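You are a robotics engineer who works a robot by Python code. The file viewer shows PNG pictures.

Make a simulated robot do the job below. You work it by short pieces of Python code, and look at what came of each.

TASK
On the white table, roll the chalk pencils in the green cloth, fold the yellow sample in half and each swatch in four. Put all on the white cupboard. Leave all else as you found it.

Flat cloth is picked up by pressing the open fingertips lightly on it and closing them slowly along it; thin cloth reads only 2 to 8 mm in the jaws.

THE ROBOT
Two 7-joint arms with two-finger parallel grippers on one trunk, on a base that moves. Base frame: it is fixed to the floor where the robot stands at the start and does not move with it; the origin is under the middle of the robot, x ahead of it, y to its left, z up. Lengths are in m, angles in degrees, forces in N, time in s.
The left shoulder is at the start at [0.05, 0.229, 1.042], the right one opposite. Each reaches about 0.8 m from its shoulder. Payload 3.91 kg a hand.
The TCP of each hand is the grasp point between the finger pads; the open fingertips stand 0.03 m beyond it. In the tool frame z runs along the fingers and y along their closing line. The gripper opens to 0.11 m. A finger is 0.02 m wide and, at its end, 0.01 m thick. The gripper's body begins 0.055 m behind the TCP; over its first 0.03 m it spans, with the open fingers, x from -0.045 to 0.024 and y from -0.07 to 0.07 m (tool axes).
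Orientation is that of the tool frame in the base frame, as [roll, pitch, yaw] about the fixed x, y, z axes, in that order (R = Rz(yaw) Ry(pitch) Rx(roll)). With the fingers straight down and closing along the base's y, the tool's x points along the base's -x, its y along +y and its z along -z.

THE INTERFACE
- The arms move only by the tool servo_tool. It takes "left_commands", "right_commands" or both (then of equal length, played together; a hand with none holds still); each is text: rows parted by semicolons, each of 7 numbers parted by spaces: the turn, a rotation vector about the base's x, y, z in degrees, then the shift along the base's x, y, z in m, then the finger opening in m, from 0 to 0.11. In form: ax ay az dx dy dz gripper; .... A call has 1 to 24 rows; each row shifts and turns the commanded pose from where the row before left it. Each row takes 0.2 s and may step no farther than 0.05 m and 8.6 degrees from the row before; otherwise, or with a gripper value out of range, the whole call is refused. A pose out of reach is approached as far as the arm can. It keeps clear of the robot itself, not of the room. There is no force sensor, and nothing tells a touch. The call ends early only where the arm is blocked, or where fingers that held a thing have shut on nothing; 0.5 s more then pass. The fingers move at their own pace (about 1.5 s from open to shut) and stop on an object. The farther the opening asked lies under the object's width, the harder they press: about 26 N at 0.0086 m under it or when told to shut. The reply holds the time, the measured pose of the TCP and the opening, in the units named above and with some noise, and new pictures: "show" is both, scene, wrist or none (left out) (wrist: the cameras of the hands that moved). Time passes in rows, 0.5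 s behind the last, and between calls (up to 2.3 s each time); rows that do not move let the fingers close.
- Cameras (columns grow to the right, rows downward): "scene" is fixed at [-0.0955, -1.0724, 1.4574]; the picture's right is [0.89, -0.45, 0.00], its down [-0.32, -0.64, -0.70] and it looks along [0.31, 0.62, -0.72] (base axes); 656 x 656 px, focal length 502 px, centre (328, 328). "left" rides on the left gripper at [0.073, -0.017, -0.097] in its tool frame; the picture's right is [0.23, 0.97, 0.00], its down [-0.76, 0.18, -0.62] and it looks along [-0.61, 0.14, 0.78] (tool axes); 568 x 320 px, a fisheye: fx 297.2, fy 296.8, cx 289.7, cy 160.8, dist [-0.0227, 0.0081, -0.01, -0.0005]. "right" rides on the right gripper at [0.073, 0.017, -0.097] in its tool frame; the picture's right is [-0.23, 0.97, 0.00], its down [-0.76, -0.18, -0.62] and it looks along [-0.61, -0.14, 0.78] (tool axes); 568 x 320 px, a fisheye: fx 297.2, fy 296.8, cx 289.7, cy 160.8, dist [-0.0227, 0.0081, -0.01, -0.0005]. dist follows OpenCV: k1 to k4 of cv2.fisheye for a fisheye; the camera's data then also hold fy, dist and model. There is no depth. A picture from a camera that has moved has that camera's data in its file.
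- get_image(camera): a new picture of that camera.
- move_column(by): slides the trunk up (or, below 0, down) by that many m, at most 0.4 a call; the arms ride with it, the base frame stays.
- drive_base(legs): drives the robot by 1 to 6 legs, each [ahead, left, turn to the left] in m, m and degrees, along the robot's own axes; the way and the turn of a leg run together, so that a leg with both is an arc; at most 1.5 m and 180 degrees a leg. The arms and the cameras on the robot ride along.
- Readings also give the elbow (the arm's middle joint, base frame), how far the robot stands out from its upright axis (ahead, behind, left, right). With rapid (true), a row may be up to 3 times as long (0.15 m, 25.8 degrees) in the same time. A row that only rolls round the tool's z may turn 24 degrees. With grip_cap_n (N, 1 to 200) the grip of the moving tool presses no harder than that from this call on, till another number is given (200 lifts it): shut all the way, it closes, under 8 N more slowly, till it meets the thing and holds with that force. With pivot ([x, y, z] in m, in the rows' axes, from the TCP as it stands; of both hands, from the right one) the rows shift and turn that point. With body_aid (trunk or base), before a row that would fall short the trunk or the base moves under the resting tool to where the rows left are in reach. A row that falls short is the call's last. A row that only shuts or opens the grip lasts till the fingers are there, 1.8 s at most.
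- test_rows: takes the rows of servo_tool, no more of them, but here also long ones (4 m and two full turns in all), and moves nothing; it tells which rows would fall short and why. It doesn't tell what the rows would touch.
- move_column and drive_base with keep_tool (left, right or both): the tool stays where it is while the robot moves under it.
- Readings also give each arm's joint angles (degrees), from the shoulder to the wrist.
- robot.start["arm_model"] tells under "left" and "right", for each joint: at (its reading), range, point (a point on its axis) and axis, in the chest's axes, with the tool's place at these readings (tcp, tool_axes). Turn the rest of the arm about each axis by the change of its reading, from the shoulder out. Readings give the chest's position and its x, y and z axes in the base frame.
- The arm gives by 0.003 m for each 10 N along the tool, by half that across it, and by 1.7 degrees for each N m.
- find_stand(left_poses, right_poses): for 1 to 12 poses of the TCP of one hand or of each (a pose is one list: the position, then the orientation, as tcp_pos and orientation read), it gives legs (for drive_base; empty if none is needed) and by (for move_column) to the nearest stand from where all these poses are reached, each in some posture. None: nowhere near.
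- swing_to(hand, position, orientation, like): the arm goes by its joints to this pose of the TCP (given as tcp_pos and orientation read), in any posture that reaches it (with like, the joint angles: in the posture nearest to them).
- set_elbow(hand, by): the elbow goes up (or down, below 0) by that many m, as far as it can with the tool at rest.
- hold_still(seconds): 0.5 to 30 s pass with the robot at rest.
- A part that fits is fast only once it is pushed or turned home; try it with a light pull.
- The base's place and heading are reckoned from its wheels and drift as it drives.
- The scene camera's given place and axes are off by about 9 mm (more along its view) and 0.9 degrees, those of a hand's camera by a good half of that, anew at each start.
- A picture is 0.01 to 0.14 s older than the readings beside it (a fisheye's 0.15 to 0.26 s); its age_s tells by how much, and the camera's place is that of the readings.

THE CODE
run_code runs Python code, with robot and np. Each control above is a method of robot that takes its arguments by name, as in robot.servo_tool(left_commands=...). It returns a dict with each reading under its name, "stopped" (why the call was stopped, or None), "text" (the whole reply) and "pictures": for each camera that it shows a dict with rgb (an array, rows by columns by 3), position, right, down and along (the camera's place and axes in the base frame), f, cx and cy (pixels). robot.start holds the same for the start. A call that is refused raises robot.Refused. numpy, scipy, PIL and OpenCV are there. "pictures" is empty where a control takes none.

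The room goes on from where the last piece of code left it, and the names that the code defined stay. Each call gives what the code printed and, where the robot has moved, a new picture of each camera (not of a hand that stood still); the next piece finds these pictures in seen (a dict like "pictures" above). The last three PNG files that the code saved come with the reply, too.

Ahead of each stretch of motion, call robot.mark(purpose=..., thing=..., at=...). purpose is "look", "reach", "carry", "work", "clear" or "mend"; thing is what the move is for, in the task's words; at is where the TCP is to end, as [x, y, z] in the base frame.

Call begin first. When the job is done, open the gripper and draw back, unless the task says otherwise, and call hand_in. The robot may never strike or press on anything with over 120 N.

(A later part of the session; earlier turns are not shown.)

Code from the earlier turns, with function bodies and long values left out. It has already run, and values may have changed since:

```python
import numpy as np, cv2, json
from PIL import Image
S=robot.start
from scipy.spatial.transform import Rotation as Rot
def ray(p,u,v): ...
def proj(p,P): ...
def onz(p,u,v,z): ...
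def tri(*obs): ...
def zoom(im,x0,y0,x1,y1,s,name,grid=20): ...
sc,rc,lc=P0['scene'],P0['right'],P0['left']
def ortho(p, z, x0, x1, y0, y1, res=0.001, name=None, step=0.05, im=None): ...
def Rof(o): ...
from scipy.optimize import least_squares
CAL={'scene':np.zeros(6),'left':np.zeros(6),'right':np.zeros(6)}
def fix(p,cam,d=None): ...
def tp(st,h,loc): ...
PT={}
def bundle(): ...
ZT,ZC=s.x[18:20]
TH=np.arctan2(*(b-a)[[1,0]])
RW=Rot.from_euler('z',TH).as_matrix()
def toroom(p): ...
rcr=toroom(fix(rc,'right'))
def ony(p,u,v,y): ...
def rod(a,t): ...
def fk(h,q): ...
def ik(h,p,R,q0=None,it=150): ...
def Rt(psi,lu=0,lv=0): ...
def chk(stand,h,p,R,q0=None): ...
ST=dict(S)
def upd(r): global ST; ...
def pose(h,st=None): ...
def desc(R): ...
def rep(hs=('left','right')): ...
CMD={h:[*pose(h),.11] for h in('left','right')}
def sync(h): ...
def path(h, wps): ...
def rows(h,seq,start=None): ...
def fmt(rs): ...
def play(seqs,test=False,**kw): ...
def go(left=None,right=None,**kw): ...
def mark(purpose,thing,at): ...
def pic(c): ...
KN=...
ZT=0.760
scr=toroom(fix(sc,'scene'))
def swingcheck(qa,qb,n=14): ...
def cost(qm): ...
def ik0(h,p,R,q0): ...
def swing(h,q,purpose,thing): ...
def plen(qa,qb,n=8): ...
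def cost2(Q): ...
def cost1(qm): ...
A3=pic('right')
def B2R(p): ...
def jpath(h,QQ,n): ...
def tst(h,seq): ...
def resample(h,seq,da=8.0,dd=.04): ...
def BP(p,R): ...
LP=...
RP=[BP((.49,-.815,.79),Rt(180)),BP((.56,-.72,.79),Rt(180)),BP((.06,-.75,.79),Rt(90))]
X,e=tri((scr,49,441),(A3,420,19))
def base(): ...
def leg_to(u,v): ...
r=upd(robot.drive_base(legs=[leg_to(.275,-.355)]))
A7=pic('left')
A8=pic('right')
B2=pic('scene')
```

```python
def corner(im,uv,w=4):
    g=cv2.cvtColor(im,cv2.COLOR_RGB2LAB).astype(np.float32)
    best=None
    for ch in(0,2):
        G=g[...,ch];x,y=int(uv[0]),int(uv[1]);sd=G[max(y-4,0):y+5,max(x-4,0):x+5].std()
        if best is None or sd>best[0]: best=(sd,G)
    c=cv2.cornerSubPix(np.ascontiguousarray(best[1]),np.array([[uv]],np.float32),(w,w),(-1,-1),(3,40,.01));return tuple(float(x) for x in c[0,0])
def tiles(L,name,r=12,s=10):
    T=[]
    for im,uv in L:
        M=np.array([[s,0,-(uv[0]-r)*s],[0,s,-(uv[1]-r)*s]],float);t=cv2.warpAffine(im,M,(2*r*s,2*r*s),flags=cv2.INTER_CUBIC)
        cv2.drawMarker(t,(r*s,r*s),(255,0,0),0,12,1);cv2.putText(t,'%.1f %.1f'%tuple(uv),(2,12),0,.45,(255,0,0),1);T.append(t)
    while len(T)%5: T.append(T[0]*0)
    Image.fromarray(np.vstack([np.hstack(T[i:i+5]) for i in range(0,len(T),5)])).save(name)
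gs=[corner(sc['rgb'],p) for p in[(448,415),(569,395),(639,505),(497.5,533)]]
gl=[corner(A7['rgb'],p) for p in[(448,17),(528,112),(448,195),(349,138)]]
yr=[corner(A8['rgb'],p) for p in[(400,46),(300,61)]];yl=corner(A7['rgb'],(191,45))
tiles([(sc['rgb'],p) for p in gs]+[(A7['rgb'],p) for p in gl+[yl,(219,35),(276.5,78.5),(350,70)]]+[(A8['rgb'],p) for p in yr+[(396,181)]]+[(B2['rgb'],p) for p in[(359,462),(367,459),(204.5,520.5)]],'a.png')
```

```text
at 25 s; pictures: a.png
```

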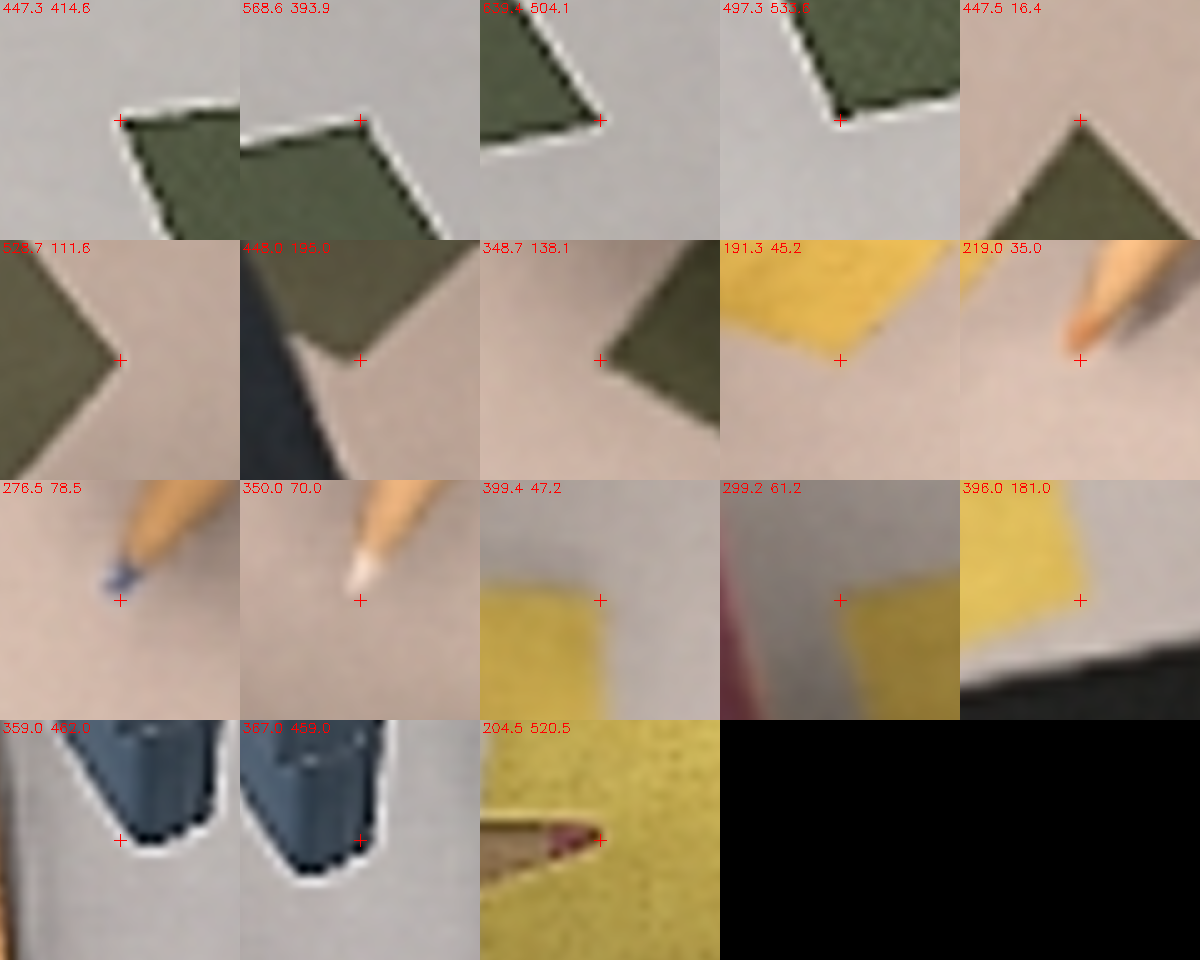

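```python
PIV=np.array([.3,-.7,0])
def T_of(o): # told room -> true room
    R=Rot.from_euler('z',o[3]).as_matrix();return R,PIV-R@PIV+o[:3]
def camT(raw,cam,d,o):
    q=toroom(fix(raw,cam,d))
    if cam!='scene':
        R,t=T_of(o);q['position']=R@q['position']+t
        for k in('right','down','along'): q[k]=R@q[k]
    return q
# convert old obs
KN2=[];PT2={}
for c,p,P,uv,s_ in KN:
    h='left' if np.linalg.norm(P-np.array(S['left_tcp_pos']))<.1 else 'right'
    KN2.append((c,p,(0,h),RW.T@P,uv,s_))
for n,(pl,dz,ob) in PT.items(): PT2[n]=(pl,dz,[(c,p,0,uv) for c,p,uv in ob])
a7,a8=A7['raw'],A8['raw']
gl[2]=(446.8,195.6)
for i in range(3): PT2['g%d'%i]=(0,.001,[('scene',sc,0,gs[i]),('left',a7,1,gl[i])])
PT2['green'][2].append(('left',a7,1,gl[3]))
PT2['y2'][2].append(('left',a7,1,yl));PT2['or tip'][2].append(('left',a7,1,(218.7,34.2)));PT2['bl tip'][2].append(('left',a7,1,(275.3,77.7)))
PT2['wh tip']=(0,.005,[('scene',sc,0,(438.5,487)),('left',a7,1,(349,69.2))])
PT2['y4']=(0,.005,PT2['y4'][2]+[('right',a8,1,(399.8,46.5))]);PT2['y3'][2].append(('right',a8,1,yr[1]));PT2['y1'][2].append(('right',a8,1,(396.8,181.2)))
KN2+=[('scene',sc,(1,'left'),RW.T@tp(ST,'left',[-.0093,-.0625,.03]),(361.8,462.5),1.5),('scene',sc,(1,'left'),RW.T@tp(ST,'left',[-.0093,-.055,.03]),(367.7,459.7),1.5)]
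OFFS={};NST=2
def bundle2(verbose=True):
    global scr,ZC
    names=list(PT2);G=[(k,h) for k in range(NST) for h in('left','right')]
    def off(x,g):
        k,h=g;o=np.zeros(4)
        if k>0: o[[0,1,3]]=x[19+3*(k-1):22+3*(k-1)]
        i=19+3*(NST-1)+3*G.index(g);o[:3]+=x[i:i+3];return o
    n0=19+3*(NST-1)+3*len(G)
    X0=[]
    for n in names:
        pl,dz,ob=PT2[n];c,p,k,uv=ob[0];X0.append(onz(camT(p,c,CAL[c],OFFS.get((k,c),np.zeros(4))),*uv,[ZT,ZC][pl]+dz)[:2])
    x0=np.r_[CAL['scene'],CAL['left'],CAL['right'],ZC,np.zeros(n0-19),np.ravel(X0)]
    def f(x):
        D={'scene':x[:6],'left':x[6:12],'right':x[12:18]};r=[];cache={}
        def cm(c,p,k):
            key=(id(p) if c!='scene' else 0,c)
            if key not in cache: cache[key]=camT(p,c,D[c],off(x,(k,c)) if c!='scene' else None)
            return cache[key]
        r+=list(x[:3]/np.radians(.8))+list(x[3:6]/.009)
        for k in(6,12): r+=list(x[k:k+3]/np.radians(.45))+list(x[k+3:k+6]/.005)
        r+=list(x[19:19+3*(NST-1)]/.05)+list(x[19+3*(NST-1):n0]/.002)
        for c,p,g,P,uv,s_ in KN2:
            R,t=T_of(off(x,g));r+=list((proj(cm(c,p,g[0]),R@P+t)[0]-uv)/s_)
        for i,n in enumerate(names):
            pl,dz,ob=PT2[n];P=np.array([x[n0+2*i],x[n0+1+2*i],[ZT,x[18]][pl]+dz])
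            for c,p,k,uv in ob: r+=list((proj(cm(c,p,k),P)[0]-uv)/(1. if c=='scene' else 1.3))
        return np.array(r)
    s=least_squares(f,x0,x_scale=.01);x=s.x
    CAL.update(scene=x[:6],left=x[6:12],right=x[12:18]);ZC=x[18]
    for g in G: OFFS[g]=off(x,g)
    scr=camT(sc,'scene',CAL['scene'],None)
    if verbose:
        for c in CAL: print(c,np.degrees(CAL[c][:3]),CAL[c][3:])
        for g in G: print(g,OFFS[g][:3],np.degrees(OFFS[g][3]))
        print('ZC',ZC,'cost',s.cost,'max res',np.abs(s.fun[n0-1:]).max())
    return s
s=bundle2()
OFF={h:OFFS[(1,h)].copy() for h in('left','right')}
def pose(h,st=None):
    st=st or ST;R,t=T_of(OFF[h])
    return R@RW.T@np.array(st[h+'_tcp_pos'])+t,R@RW.T@Rof(st[h+'_orientation'])
def rows(h,seq,start=None):
    p,R,_=start or CMD[h];out=[];M=RW@T_of(OFF[h])[0].T
    for P,Rr,G in seq:
        out.append((np.degrees(M@Rot.from_matrix(Rr@R.T).as_rotvec()),M@(P-p),G));p,R=P,Rr
    return out
def mark(purpose,thing,at,h='left'):
    R,t=T_of(OFF[h]);robot.mark(purpose=purpose,thing=thing,at=[float(x) for x in RW@R.T@(np.array(at)-t)])
def pic(c):
    r=robot.get_image(camera=c);raw=r['pictures'][c];q=camT(raw,c,CAL[c],OFF.get(c));q['raw']=raw;q['st']=dict(ST);return q
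sync('left');sync('right');rep()
GC=np.array([onz(scr,*p,ZT+.001) for p in gs]);print(GC)
dz=ZT+.0055
PEN={'orange':(onz(scr,340,436.5,dz),onz(scr,349.6,531,dz)),'blue':(onz(scr,381.5,437.5,dz),onz(scr,408,531,dz)),'white':(onz(scr,392.3,408.5,dz),onz(scr,438.5,487,dz))}
for k,(a,b) in PEN.items(): print(k,(a+b)/2,np.linalg.norm(b-a),np.degrees(np.arctan2(*(b-a)[[1,0]])))
```

```text
scene [-0.497  -0.727   0.4098] [-0.0153 -0.0026 -0.0108]
left [ 0.3848 -0.0081  0.0214] [ 0.0007 -0.0042 -0.0016]
right [-0.7184 -0.1443 -0.1807] [-0.0008  0.0031  0.0014]
(0, 'left') [-0.0006 -0.0004 -0.0011] 0.0
(0, 'right') [0.0014 0.0005 0.0012] 0.0
(1, 'left') [-0.0112  0.0114 -0.002 ] -0.2985644459911472
(1, 'right') [-0.0076  0.0121  0.0016] -0.2985644459911472
ZC 0.8465511952825421 cost 15.392351112080688 max res 1.1294055379276529
left [ 0.3243 -0.7595  0.978 ] [107.3  -0.3  -0.1] w 0.1098 q [100.0, 1.5, -78.5, 82.3, -81.5, 103.2, -97.0] elbow [ 0.59 -0.63  1.1 ] off cmd [0. 0. 0.]
right [ 0.0051 -0.8046  0.951 ] [178.9   0.    0.1] w 0.0118 q [-30.6, 100.5, 43.7, 114.7, 103.5, -97.5, -39.8] elbow [-0.2  -0.61  1.1 ] off cmd [0. 0. 0.]
[[ 0.4574 -0.6323  0.761 ]
 [ 0.6753 -0.6332  0.761 ]
 [ 0.6748 -0.8329  0.761 ]
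 [ 0.4566 -0.8328  0.761 ]]
orange [ 0.2642 -0.7158  0.7655] 0.1515240357663709 -96.75982184422803
blue [ 0.3364 -0.7312  0.7655] 0.1514097569835929 -91.04157614252264
white [ 0.3842 -0.6793  0.7655] 0.15064981264182645 -79.08872546935777
at 25 s; pictures: none, as the robot has not moved
```

```python
a,b=PEN['white'];c=(a+b)/2
mark('reach','white chalk pencil',(c[0],c[1],ZT+.033))
r=go(left=[((c[0],c[1],ZT+.058),Rt(100.9),.032,9)]);rep(['left'])
A=pic('left');ortho(A,ZT+.006,0.25,0.55,-0.85,-0.58,0.0004,'a.png',0.02);
```

```text
left [ 0.3841 -0.6796  0.8184] [101.1  -0.    0.2] w 0.0319 q [85.6, 19.3, -91.8, 112.3, -95.3, 88.6, -92.9] elbow [ 0.68 -0.6   1.02] off cmd [-0.1 -0.3  0.4]
at 27 s; pictures: scene, left, a.png
```

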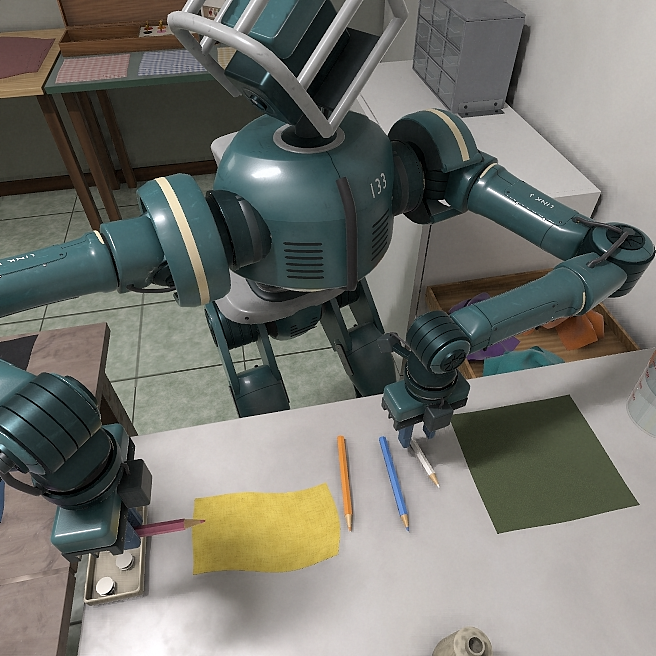

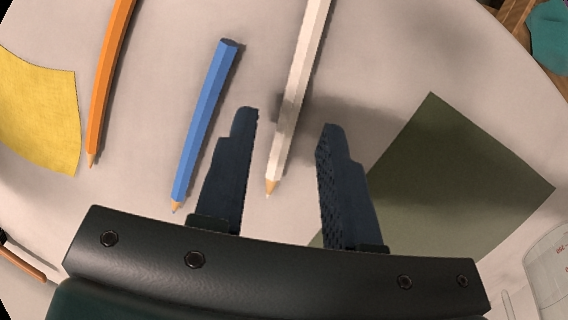

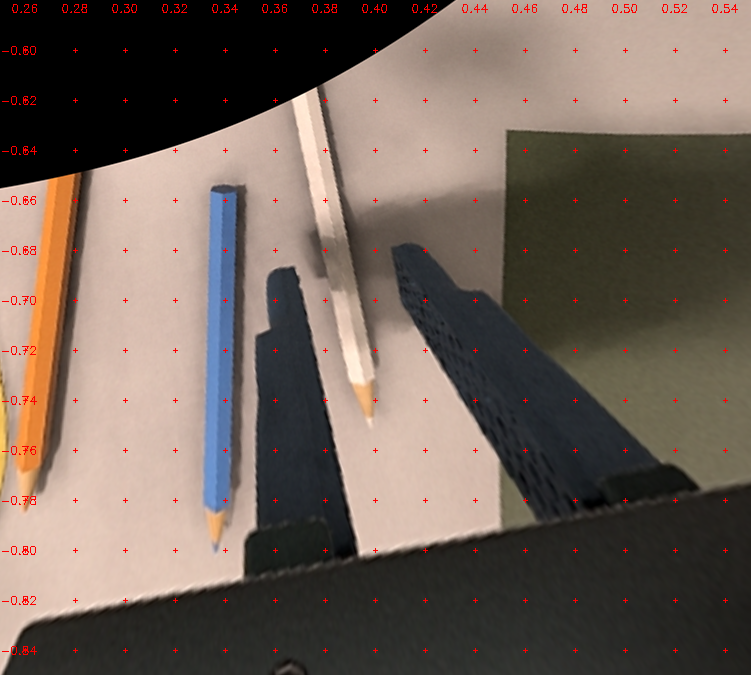

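```python
im=A['rgb'];a9=A['raw']
L={'g0':corner(im,(430.5,92)),'g1':corner(im,(555,188)),'y1':corner(im,(74,71)),'y2':corner(im,(75,177)),'wh tip':(268,198),'bl tip':(174,213.7),'or tip':(89,168.3)}
tiles([(im,p) for p in L.values()],'a.png')
for n,p in L.items(): PT2[n][2].append(('left',a9,1,p))
s=bundle2();print(np.round(s.fun[30:],1))
```

```text
scene [-0.6438 -0.6374  0.3371] [-0.0164 -0.0052 -0.0125]
left [ 0.4562 -0.1486  0.0187] [ 0.0012 -0.0039 -0.0021]
right [-0.8184 -0.1349 -0.1625] [-0.0009  0.0029  0.0013]
(0, 'left') [-0.0004 -0.0004 -0.0011] 0.0
(0, 'right') [0.0013 0.0005 0.0015] 0.0
(1, 'left') [-0.0118  0.011   0.0011] -0.07683577371759431
(1, 'right') [-0.0083  0.0125  0.0018] -0.07683577371759431
ZC 0.8470998347158534 cost 20.71534031488774 max res 1.1235224723149992
[ 0.9  0.4  0.9  0.6  0.1  0.   0.1  0.1 -0.8 -1.   0.6 -0.2 -0.1  0.5
 -0.1 -0.4  0.1 -0.4 -0.2 -0.8  0.2 -0.2  0.1 -0.1  0.5 -0.2 -0.2 -0.2
 -0.4  0.2 -0.6 -0.1 -0.8  0.1 -0.8 -0.1 -0.9  0.1 -0.1 -0.5 -0.3  0.4
 -0.3 -0.   0.2 -0.   0.3  0.2  0.  -0.   0.  -0.3  0.1  0.9  0.1 -0.6
  0.  -0.2  0.6  0.4  0.3 -0.3 -0.8  0.2  0.5 -0.3  1.  -1.   0.3 -0.1
  0.  -0.5 -0.4  1.1 -0.5 -0.5  0.7 -0.4  0.3  0.1  0.7  0.2  0.1 -0.5
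  0.3 -0.2  0.5  0.8 -0.6  0.3 -0.7  0.4  1.1  0.5 -0.4 -0.1  0.1  0.1
  0.5  0.1 -0.5  0.   0.3 -0.2 -0.2  0.5  0.5 -0.2  0.2 -0.4 -0.2  0.4
  0.1  0.4 -0.3 -0.6 -0.3 -0.1 -0.2  0.1 -0.1 -0.1 -0.1  0.4  0.6  0.6
 -0.4 -0.3 -0.2]
at 27 s; pictures: a.png
```

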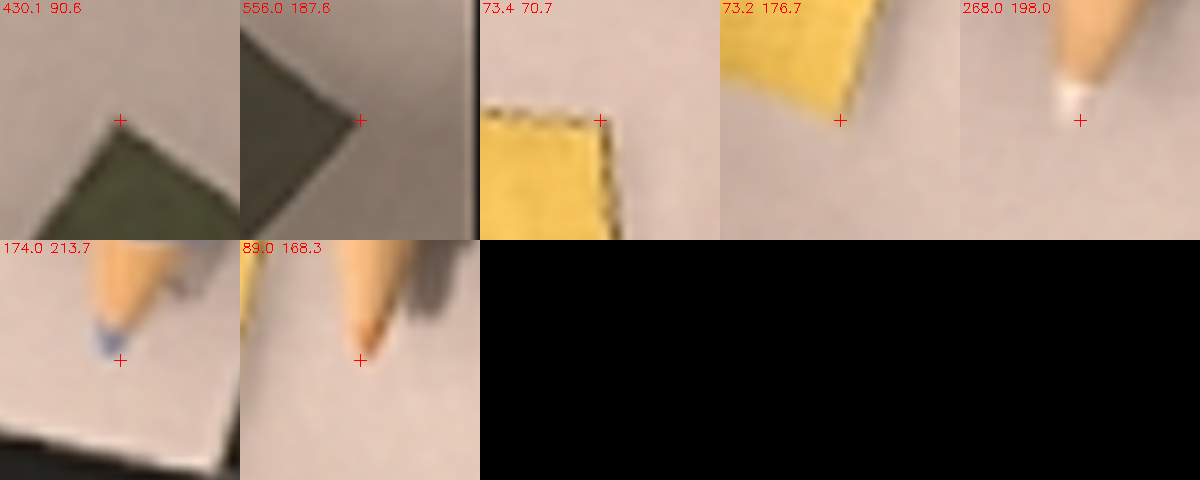

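```python
def setoff():
    for h in('left','right'):
        p,R=pose(h);dp=CMD[h][0]-p;dR=CMD[h][1]@R.T
        OFF[h]=OFFS[(NST-1,h)].copy();p,R=pose(h);CMD[h][0]=p+dp;CMD[h][1]=dR@R
setoff()
dz=ZT+.0055
PEN={'orange':(onz(scr,340,436.5,dz),onz(scr,349.6,531,dz)),'blue':(onz(scr,381.5,437.5,dz),onz(scr,408,531,dz)),'white':(onz(scr,392.3,408.5,dz),onz(scr,438.5,487,dz))}
GC=np.array([onz(scr,*p,ZT+.001) for p in gs]);print(GC)
a,b=PEN['white'];c=(a+b)/2;print(c)
r=go(left=[((c[0],c[1],ZT+.0295),None,.026,5)]);rep(['left'])
r=go(left=[(None,None,0,1)],grip_cap_n=12);rep(['left'])
```

```text
[[ 0.4583 -0.6322  0.761 ]
 [ 0.6771 -0.633   0.761 ]
 [ 0.677  -0.8331  0.761 ]
 [ 0.4578 -0.8331  0.761 ]]
[ 0.3849 -0.6793  0.7655]
left [ 0.3843 -0.6795  0.7932] [101.4  -0.3   0.1] w 0.0258 q [82.9, 19.1, -94.4, 111.4, -98.8, 86.5, -93.3] elbow [ 0.68 -0.59  1.  ] off cmd [-0.6 -0.3  3.7]
left [ 0.3862 -0.6793  0.7933] [101.3  -0.5   0. ] w 0.0118 q [83.0, 19.3, -94.5, 111.4, -98.8, 86.6, -93.5] elbow [ 0.68 -0.59  1.  ] off cmd [ 1.2 -0.1  3.8]
at 30 s; pictures: scene, left
```

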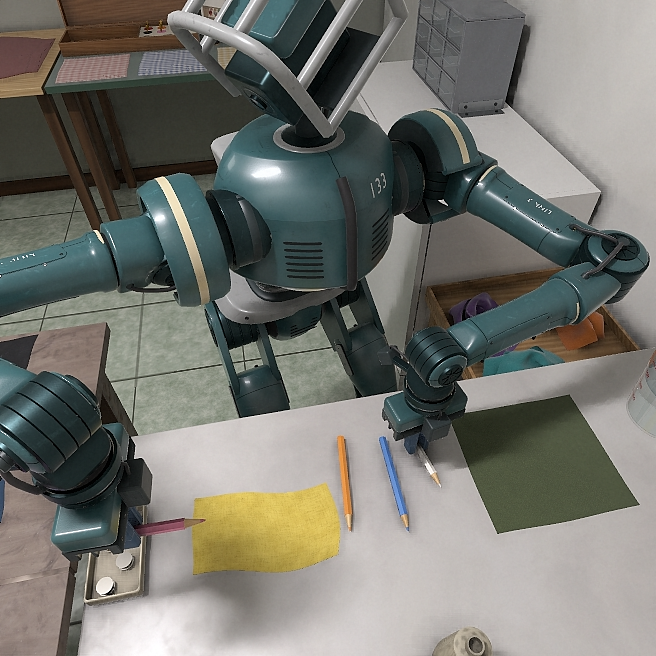

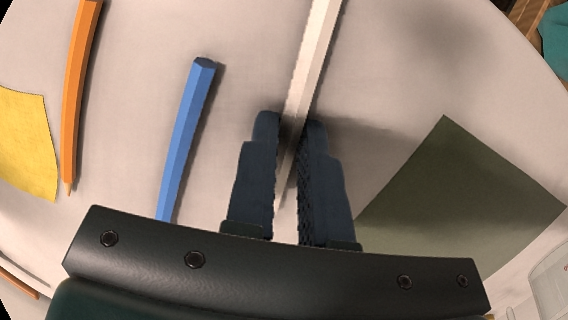

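```python
ZK={'left':.7932,'right':.7935}
U0=.5675;V0=-.7255
mark('carry','white chalk pencil',(U0,V0,ZK['left']+.003))
r=go(left=[((c[0]+.01,c[1],.83),None,None,3),((U0-.005,V0,.83),Rt(180),None,10),((U0,V0,ZK['left']+.0025),None,None,4)]);rep(['left'])
r=go(left=[(None,None,.024,1)]);rep(['left'])
a,b=PEN['blue'];c=(a+b)/2
mark('reach','blue chalk pencil',(c[0],c[1],ZK['left']+.002))
r=go(left=[((U0-.005,V0,.83),None,None,3),((c[0]+.005,c[1],.83),Rt(89),.03,11),((c[0],c[1],ZK['left']+.002),None,.026,4)]);rep(['left'])
```

```text
left [ 0.5676 -0.7256  0.7957] [-179.8    0.1    0.2] w 0.0118 q [82.3, 43.0, -90.8, 103.6, -97.0, 85.2, -46.3] elbow [ 0.77 -0.5   1.01] off cmd [ 0.1 -0.1 -0. ]
left [ 0.5674 -0.7255  0.7956] [-179.8    0.1    0.2] w 0.0236 q [82.3, 43.0, -90.8, 103.7, -97.0, 85.2, -46.3] elbow [ 0.77 -0.5   1.01] off cmd [-0.1 -0.  -0.1]
left [ 0.3371 -0.731   0.7951] [89.2 -0.3  0. ] w 0.0266 q [84.0, 7.5, -94.0, 95.2, -96.5, 86.0, -110.0] elbow [ 0.62 -0.62  1.01] off cmd [ 0.1  0.3 -0.1]
at 39 s; pictures: scene, left
```

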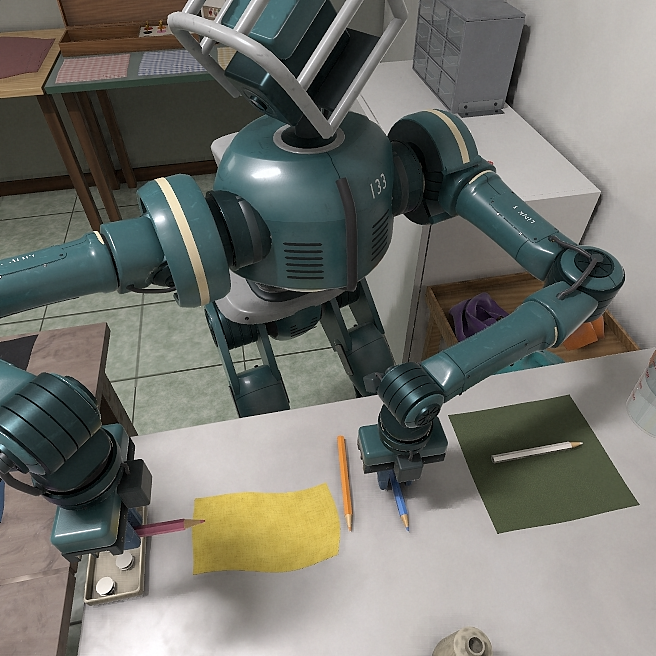

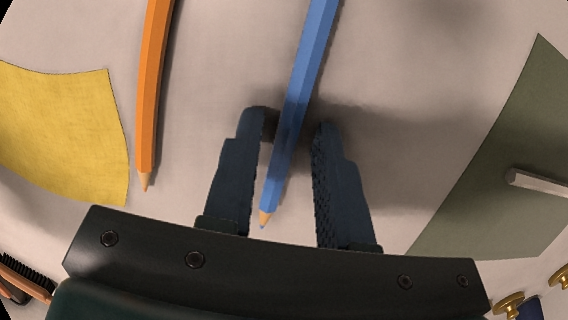

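```python
B=pic('scene');ortho(B,ZT+.007,0.42,0.72,-0.86,-0.6,0.0004,'a.png',0.02)
r=go(left=[(None,None,0,1)]);rep(['left'])
mark('carry','blue chalk pencil',(U0,V0+.013,ZK['left']+.013))
r=go(left=[((c[0]+.01,c[1],.83),None,None,3),((U0-.005,V0+.013,.83),Rt(180),None,11),((U0,V0+.013,ZK['left']+.014),None,None,3)]);rep(['left'])
A=pic('left');ortho(A,ZT+.007,0.42,0.72,-0.86,-0.6,0.0004,'b.png',0.02);
```

```text
left [ 0.337  -0.7317  0.7953] [89.2 -0.3  0. ] w 0.0118 q [84.0, 7.4, -94.0, 95.1, -96.4, 86.0, -110.1] elbow [ 0.62 -0.62  1.01] off cmd [-0.  -0.3  0.1]
left [ 0.5671 -0.7123  0.8068] [-179.9    0.1    0.1] w 0.0118 q [82.8, 45.0, -89.6, 107.2, -96.3, 86.9, -44.9] elbow [ 0.78 -0.5   1.01] off cmd [-0.4  0.2 -0.4]
at 44 s; pictures: scene, left, a.png, b.png
```

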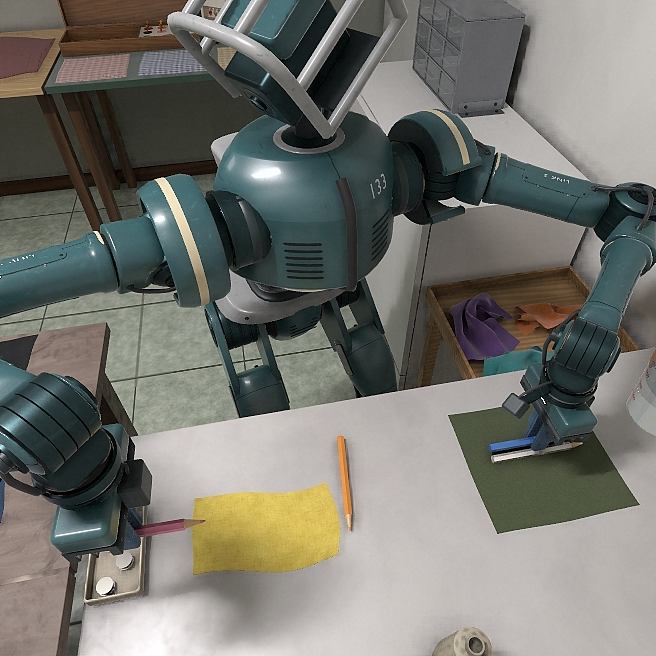

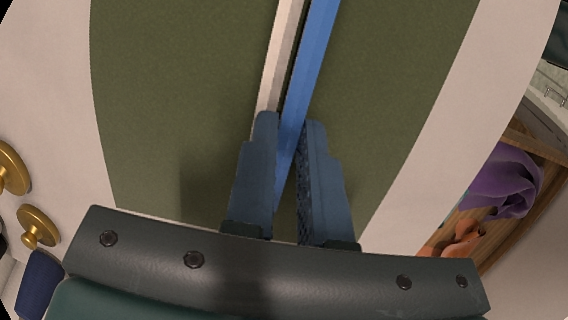

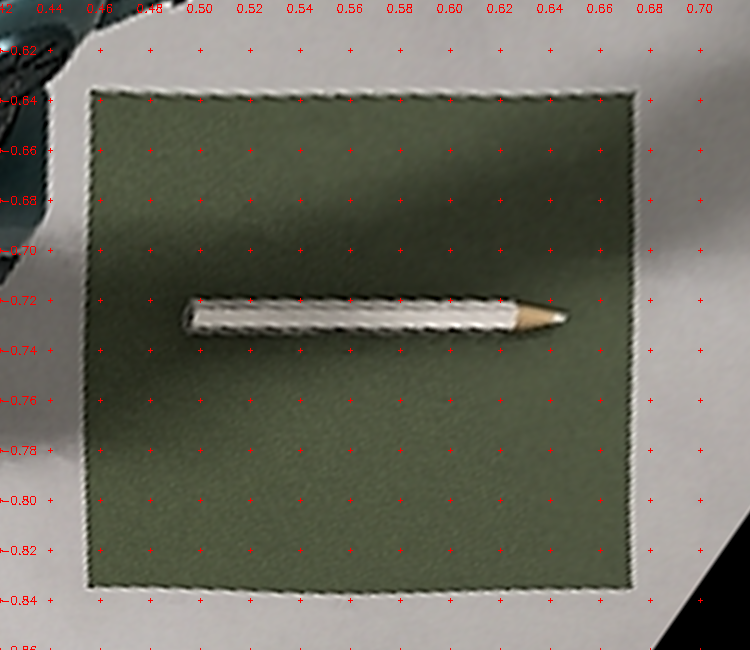

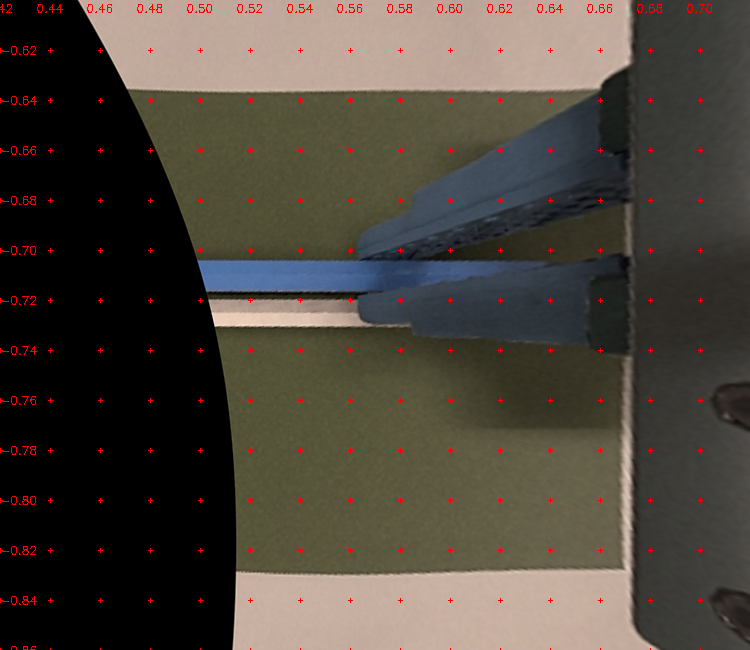

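```python
r=go(left=[(None,None,.02,1)]);rep(['left'])
a,b=onz(scr,167,446.3,ZT+.0055),onz(scr,261.5,434.3,ZT+.0055);print('pink centre rel. grasp',(a+b)/2-np.array([.070+.0013,-.608,0]))
WL=[((U0,V0+.02,.84),None,None,3),((.68,-.52,.89),None,.04,8)]
WR=[((.2,-.76,.89),None,None,7),((U0-.02,V0+.026,.835),Rt(180),None,11),((U0,V0+.026,ZK['right']+.018),None,None,4)]
go(left=WL,right=WR,test=True);
```

```text
left [ 0.5671 -0.7123  0.8068] [-179.9    0.1    0.1] w 0.0198 q [82.8, 45.0, -89.6, 107.2, -96.3, 86.9, -44.9] elbow [ 0.78 -0.5   1.01] off cmd [-0.4  0.2 -0.4]
pink centre rel. grasp [0.0037 0.     0.7655]
right hand would fall short: row 10, 11, 12, 13, 14, 15, 16, 17, 18, 19, 20, 21 (row 10: joint 1, 2 at its end (1 is at the shoulder); short by 0.022 m and 0.0 degrees; no clear posture reaches the last pose from here; it does with the base 0.1 m ahead and 0.0 to the left; it does with the tool turned by [-26.0, -15.0, 0.0] degrees about the base axes; with body_aid the robot looks for a place from which the rows are in reach)
at 44 s; pictures: scene, left
```

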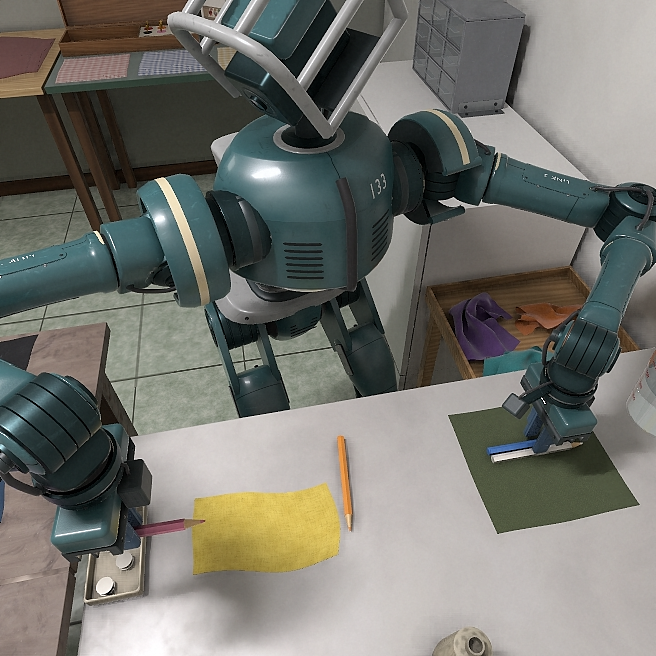

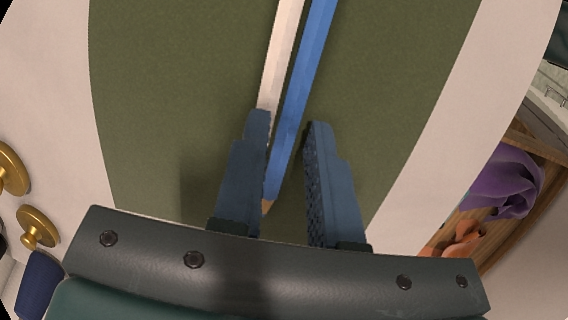

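```python
def chest(h):
    R,t=T_of(OFF[h]);return R@RW.T@np.array(ST['chest position'])+t,R@RW.T@np.array(ST['chest axes']).T
def ikr(h,p,R,q0=None,dz=0):
    c,C=chest(h);c=c+[0,0,dz];q,e,mg,pts=ik(h,C.T@(np.array(p)-c),C.T@R,ST[h+'_joint angles'] if q0 is None else q0)
    return np.round(q,1),round(float(e),4),round(float(mg),1),np.round(C@pts[3]+c,2)
QRF=[80,40,-85,100,90,-85,0]
for p in[(.15,-.77,.9),(.25,-.75,.88),(U0,-.70,.81),(U0-.02,-.70,.81),(U0-.04,-.70,.81),(.485,-.82,.795),(.485,-.645,.795)]:
    print(p,ikr('right',p,Rt(180),QRF))
print(ikr('right',(U0,-.70,.81),Rt(180,0,-10),QRF))
```

```text
(0.15, -0.77, 0.9) (array([101.9,  62.4, -94.3, 123.7,  98. , -92.2, -11.4]), 0.0, 20.3, array([-0.14, -0.69,  1.08]))
(0.25, -0.75, 0.88) (array([100.4,  42.9, -96.8, 119.3,  96.8, -86.6,   3.1]), 0.0, 24.7, array([-0.05, -0.75,  1.09]))
(0.5675, -0.7, 0.81) (array([ 84.7, -19.3, -92.1,  56.3,  86. , -87. ,   3.2]), 0.0, 3.7, array([ 0.27, -0.7 ,  1.02]))
(0.5475, -0.7, 0.81) (array([ 85.6, -14.7, -93.2,  63.9,  87.1, -86.3,   6.2]), 0.0, 8.3, array([ 0.25, -0.71,  1.02]))
(0.5275, -0.7, 0.81) (array([ 86.5, -10.5, -94.2,  70.6,  87.9, -85.5,   8.7]), 0.0, 12.5, array([ 0.23, -0.73,  1.02]))
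(0.485, -0.82, 0.795) (array([ 83.4,  -3.6, -91.1,  57.4,  84.8, -85.9, -11.4]), 0.0, 19.4, array([ 0.2 , -0.74,  1.01]))
(0.485, -0.645, 0.795) (array([ 86.5,  -4.9, -97.3,  89.7,  86.5, -83. ,  22.4]), 0.0, 18.1, array([ 0.2 , -0.74,  1.02]))
(array([ 83.1, -19.9, -89.4,  48.9,  93.2, -88.6,  -4. ]), 0.0, 3.1, array([ 0.27, -0.69,  1.01]))
at 44 s; pictures: none, as the robot has not moved
```

```python
mark('clear','blue chalk pencil',(.68,-.52,.89))
r=go(left=WL);rep(['left'])
q=ikr('right',(.17,-.765,.89),Rt(180),QRF)[0]
q1=np.array(ST['right_joint angles']);c,C=chest('right')
for s_ in np.linspace(0,1,6):
    t,R,pts,_=fk('right',q1+(q-q1)*s_);print(np.round(C@t+c,3),np.round(C@pts[3]+c,2))
ok=swing('right',q,'carry','pink chalk pencil')
```

```text
left [ 0.68   -0.5201  0.8905] [180.    0.1   0.1] w 0.0407 q [89.9, 91.2, -81.4, 135.8, -83.9, 95.8, -62.4] elbow [ 0.81 -0.26  1.05] off cmd [-0.  -0.1  0.5]
[ 0.005 -0.806  0.952] [-0.21 -0.6   1.1 ]
[-0.009 -0.793  0.923] [-0.22 -0.57  1.06]
[ 0.027 -0.785  0.893] [-0.22 -0.58  1.02]
[ 0.091 -0.779  0.88 ] [-0.19 -0.62  1.  ]
[ 0.149 -0.769  0.883] [-0.16 -0.67  1.02]
[ 0.17  -0.765  0.89 ] [-0.12 -0.7   1.08]
refused it found no way there; nothing moved
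at 47 s; pictures: scene, left
```

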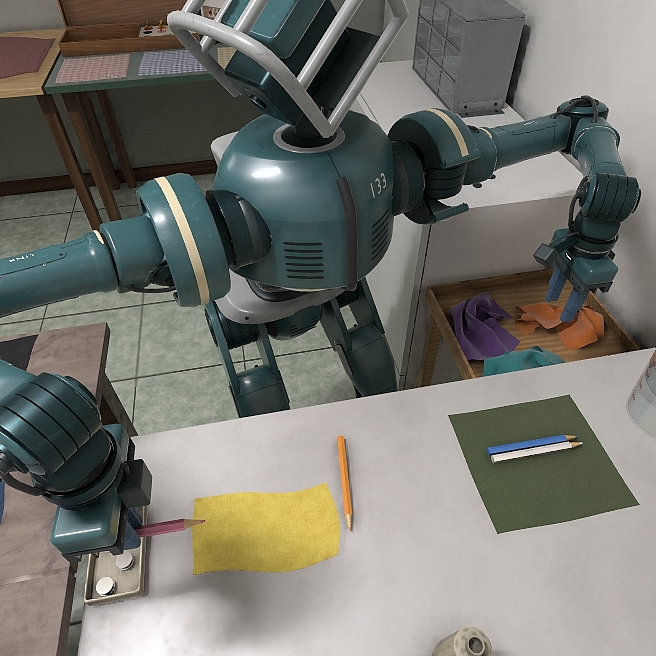

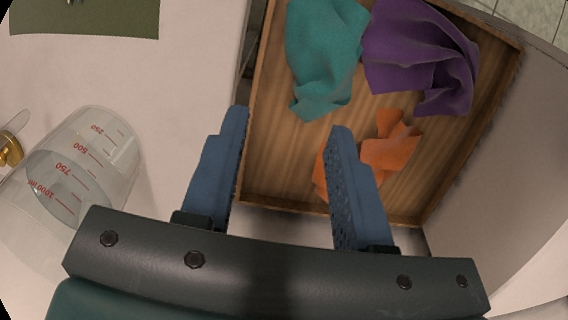

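```python
A10=pic('left')
PE=np.array([U0-.004,V0+.026,.815])
def tpath(vs): 
    seq=[(np.array(p,float),R,0) for p,R in vs]+[(np.array([.40,-.73,.86]),Rt(180),0),(PE,Rt(180),0)]
    return tst('right',seq)['text'][:230]
p0=CMD['right'][0]
for vs in([((.0,-.80,.86),Rt(180))],[((-.02,-.78,.88),Rt(180))],[((-.02,-.74,.90),Rt(180))],[((.05,-.75,.87),Rt(180))],[((.08,-.70,.87),Rt(180))],[((.05,-.9,.87),Rt(180))],[((.0,-.80,.93),Rt(180,-25,0))],[((.05,-.78,.93),Rt(180,-30,0)),((.2,-.76,.9),Rt(180,-30,0))],[((.05,-.78,.93),Rt(180,0,25)),((.2,-.76,.9),Rt(180,0,25))]):
    print([v[0] for v in vs],desc(vs[0][1]),tpath(vs))
```

```text
[(0.0, -0.8, 0.86)] [180.  -0.  -0.] right hand would fall short: row 2, 3 (row 2: joint 1, 2 at its end (1 is at the shoulder); short by 0.123 m and 0.0 degrees; another posture of the arm reaches the last pose; with body_aid the robot looks for a place from which t
[(-0.02, -0.78, 0.88)] [180.  -0.  -0.] right hand would fall short: row 2, 3 (row 2: joint 1, 2 at its end (1 is at the shoulder); short by 0.12 m and 0.0 degrees; another posture of the arm reaches the last pose; with body_aid the robot looks for a place from which th
[(-0.02, -0.74, 0.9)] [180.  -0.  -0.] right hand would fall short: row 2, 3 (row 2: joint 1, 2 at its end (1 is at the shoulder); short by 0.118 m and 0.0 degrees; another posture of the arm reaches the last pose; with body_aid the robot looks for a place from which t
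[(0.05, -0.75, 0.87)] [180.  -0.  -0.] right hand would fall short: row 2, 3 (row 2: joint 1, 2 at its end (1 is at the shoulder); short by 0.12 m and 0.0 degrees; another posture of the arm reaches the last pose; with body_aid the robot looks for a place from which th
[(0.08, -0.7, 0.87)] [180.  -0.  -0.] right hand would fall short: row 2, 3 (row 2: joint 1, 2 at its end (1 is at the shoulder); short by 0.121 m and 0.0 degrees; another posture of the arm reaches the last pose; with body_aid the robot looks for a place from which t
[(0.05, -0.9, 0.87)] [180.  -0.  -0.] right hand would fall short: row 2, 3 (row 2: joint 1, 2 at its end (1 is at the shoulder); short by 0.136 m and 0.0 degrees; another posture of the arm reaches the last pose; with body_aid the robot looks for a place from which t
[(0.0, -0.8, 0.93)] [180. -25.  -0.] every row is in reach
[(0.05, -0.78, 0.93), (0.2, -0.76, 0.9)] [180. -30.  -0.] every row is in reach
[(0.05, -0.78, 0.93), (0.2, -0.76, 0.9)] [180.  -0.  25.] right hand would fall short: row 3, 4 (row 3: joint 1, 2 at its end (1 is at the shoulder); short by 0.123 m and 15.0 degrees; another posture of the arm reaches the last pose; with body_aid the robot looks for a place from which
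at 47 s; pictures: scene
```

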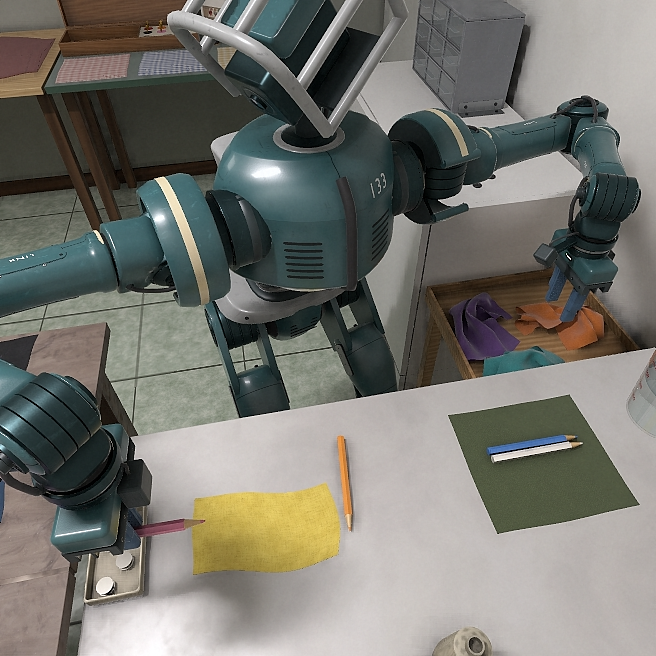

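```python
mark('carry','pink chalk pencil',PE,'right')
W1=[((.05,-.78,.94),Rt(180,-30,0),None,5)]
W2=[((.2,-.76,.91),None,None,5),((.40,-.73,.86),Rt(180),None,6),((U0-.02,V0+.026,.835),None,None,5),(PE,None,None,3)]
r=go(right=W1+W2,test=True)
if 'every row' in r['text']:
    r=go(right=W1);rep(['right'])
    go(right=W2,test=True)
```

```text
every row is in reach
right [ 0.0502 -0.7807  0.9399] [-180.   -30.2    0.2] w 0.0118 q [-28.2, 83.5, 43.7, 119.2, 114.0, -84.7, -44.8] elbow [-0.22 -0.57  1.02] off cmd [ 0.2 -0.7 -0.1]
every row is in reach
at 49 s; pictures: scene, right
```

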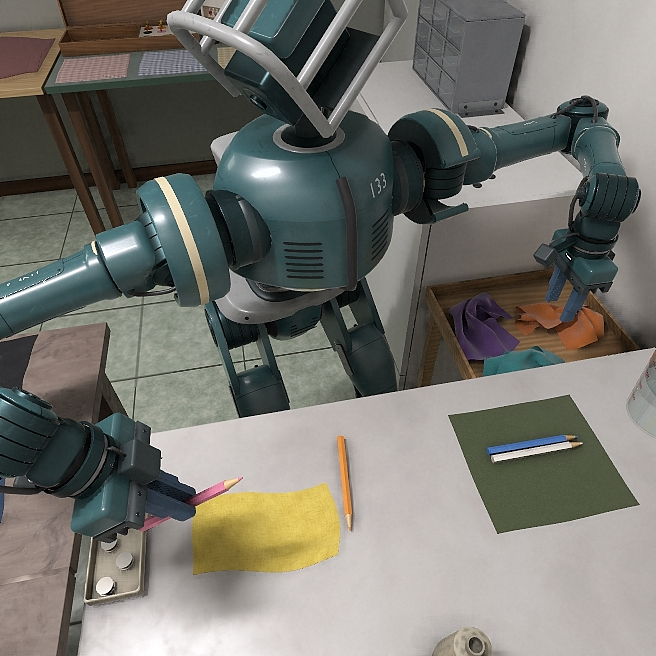

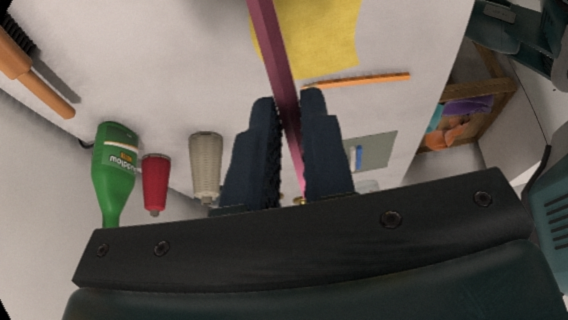

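```python
A11=pic('right')
def simpath(h,seq):
    c,C=chest(h);q=np.array(ST[h+'_joint angles'],float);out=[]
    for p,R,g in seq:
        q,e=ik0(h,C.T@(p-c),C.T@R,q);out.append((q.copy(),e,C@fk(h,q)[2][3]+c))
    return out
W2=[((.2,-.76,.92),Rt(180,-15,0),None,5),((.40,-.73,.86),Rt(180),None,6),((U0-.02,V0+.026,.835),None,None,5),(PE,None,None,3)]
sm=simpath('right',path('right',W2))
for q,e,el in sm[::2]: print(np.round(q),round(e,3),np.round(el,2))
r=go(right=W2,test=True)
```

```text
[-29.  87.  43. 121. 113. -83. -42.] 0.0 [-0.23 -0.57  1.04]
[-33. 105.  40. 125. 114. -70. -31.] 0.0 [-0.2  -0.61  1.11]
[-40. 127.  43. 125. 116. -58. -18.] 0.0 [-0.12 -0.66  1.19]
[-46. 144.  48. 121. 117. -53.  -8.] 0.0 [-0.03 -0.7   1.22]
[-66. 147.  69. 112. 105. -69.   6.] 0.048 [-0.   -0.75  1.15]
[-66. 147.  71. 104. 105. -71.  12.] 0.165 [-0.   -0.75  1.15]
[-66. 147.  72. 100. 104. -70.  17.] 0.26 [-0.   -0.75  1.15]
[-66. 147.  73.  96. 104. -69.  21.] 0.34 [-0.   -0.74  1.15]
[-66. 147.  72.  95. 103. -67.  23.] 0.373 [-0.   -0.75  1.15]
[-66. 147.  72.  95. 102. -66.  24.] 0.388 [-0.   -0.75  1.15]
every row is in reach
at 49 s; pictures: scene
```

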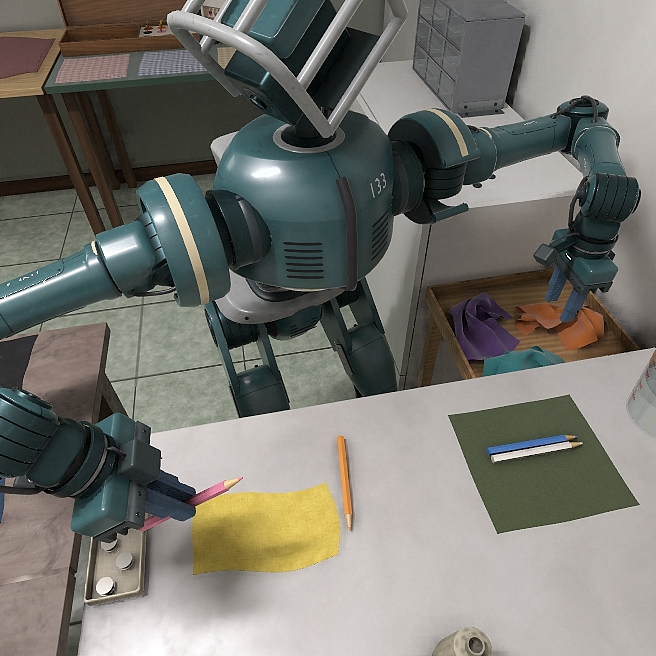

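```python
r=go(right=[((.14,-.77,.93),Rt(180,-25,0),None,4)]);rep(['right'])
W2=[((.40,-.73,.86),Rt(180),None,8),((U0-.02,V0+.026,.835),None,None,5),(PE,None,None,3)]
r=go(right=W2,test=True)
```

```text
right [ 0.1402 -0.7705  0.9298] [-179.9  -25.2   -0.4] w 0.0118 q [-35.2, 105.1, 41.6, 125.4, 116.1, -65.4, -31.4] elbow [-0.19 -0.63  1.11] off cmd [ 0.2 -0.5 -0.2]
right hand would fall short: row 6, 7, 8, 9, 10, 11, 12, 13, 14, 15 (row 6: joint 1, 2 at its end (1 is at the shoulder); short by 0.016 m and 1.0 degrees; another posture of the arm reaches the last pose; with body_aid the robot looks for a place from which the rows are in reach)
at 50 s; pictures: scene, right
```

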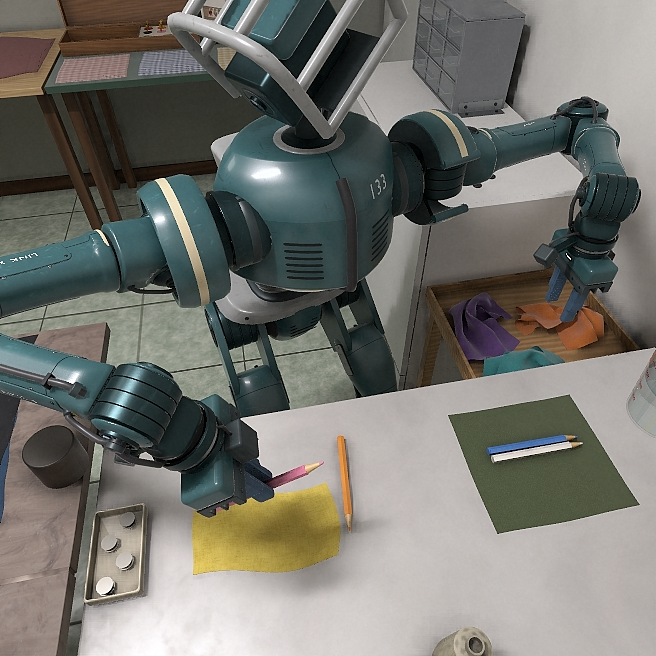

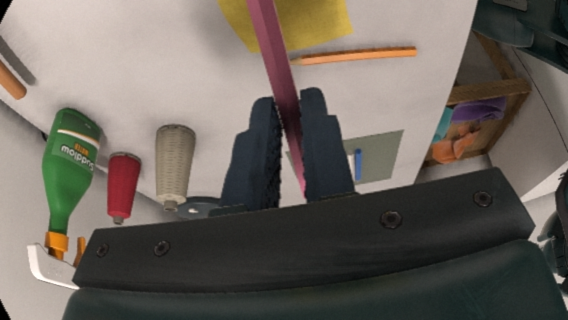

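```python
done=False
for p,R in[((.2,-.76,.93),Rt(180,-15,0)),((.16,-.77,.93),Rt(180,-22,0)),((.25,-.75,.93),Rt(180,-10,0)),((.3,-.74,.93),Rt(180)),((.3,-.74,.88),Rt(180)),((.4,-.73,.88),Rt(180))]:
    q=ikr('right',p,R,QRF)[0];q1=np.array(ST['right_joint angles']);c,C=chest('right')
    Z=[(C@fk('right',q1+(q-q1)*s_)[0]+c)[2] for s_ in np.linspace(0,1,9)]
    print(p,q,round(min(Z),3))
    if swing('right',q,'carry','pink chalk pencil'): break
```

```text
(0.2, -0.76, 0.93) [ 96.7  62.2 -83.1 124.9 102.3 -83.9  -9. ] 0.916
refused it found no way there; nothing moved
(0.16, -0.77, 0.93) [ 86.2  73.4 -72.6 125.4 104.6 -81.1 -19.9] 0.922
refused it found no way there; nothing moved
(0.25, -0.75, 0.93) [102.   49.3 -89.  121.4 102.  -84.5   0. ] 0.912
refused it found no way there; nothing moved
(0.3, -0.74, 0.93) [108.   32.8 -95.8 112.7 105.5 -87.9   6.3] 0.907
refused it found no way there; nothing moved
(0.3, -0.74, 0.88) [100.8  33.  -97.  114.4  97.8 -85.3   7.9] 0.88
refused it found no way there; nothing moved
(0.4, -0.73, 0.88) [ 99.8  14.2 -96.2  98.4  98.9 -84.9  10.7] 0.871
refused it found no way there; nothing moved
at 50 s; pictures: scene
```

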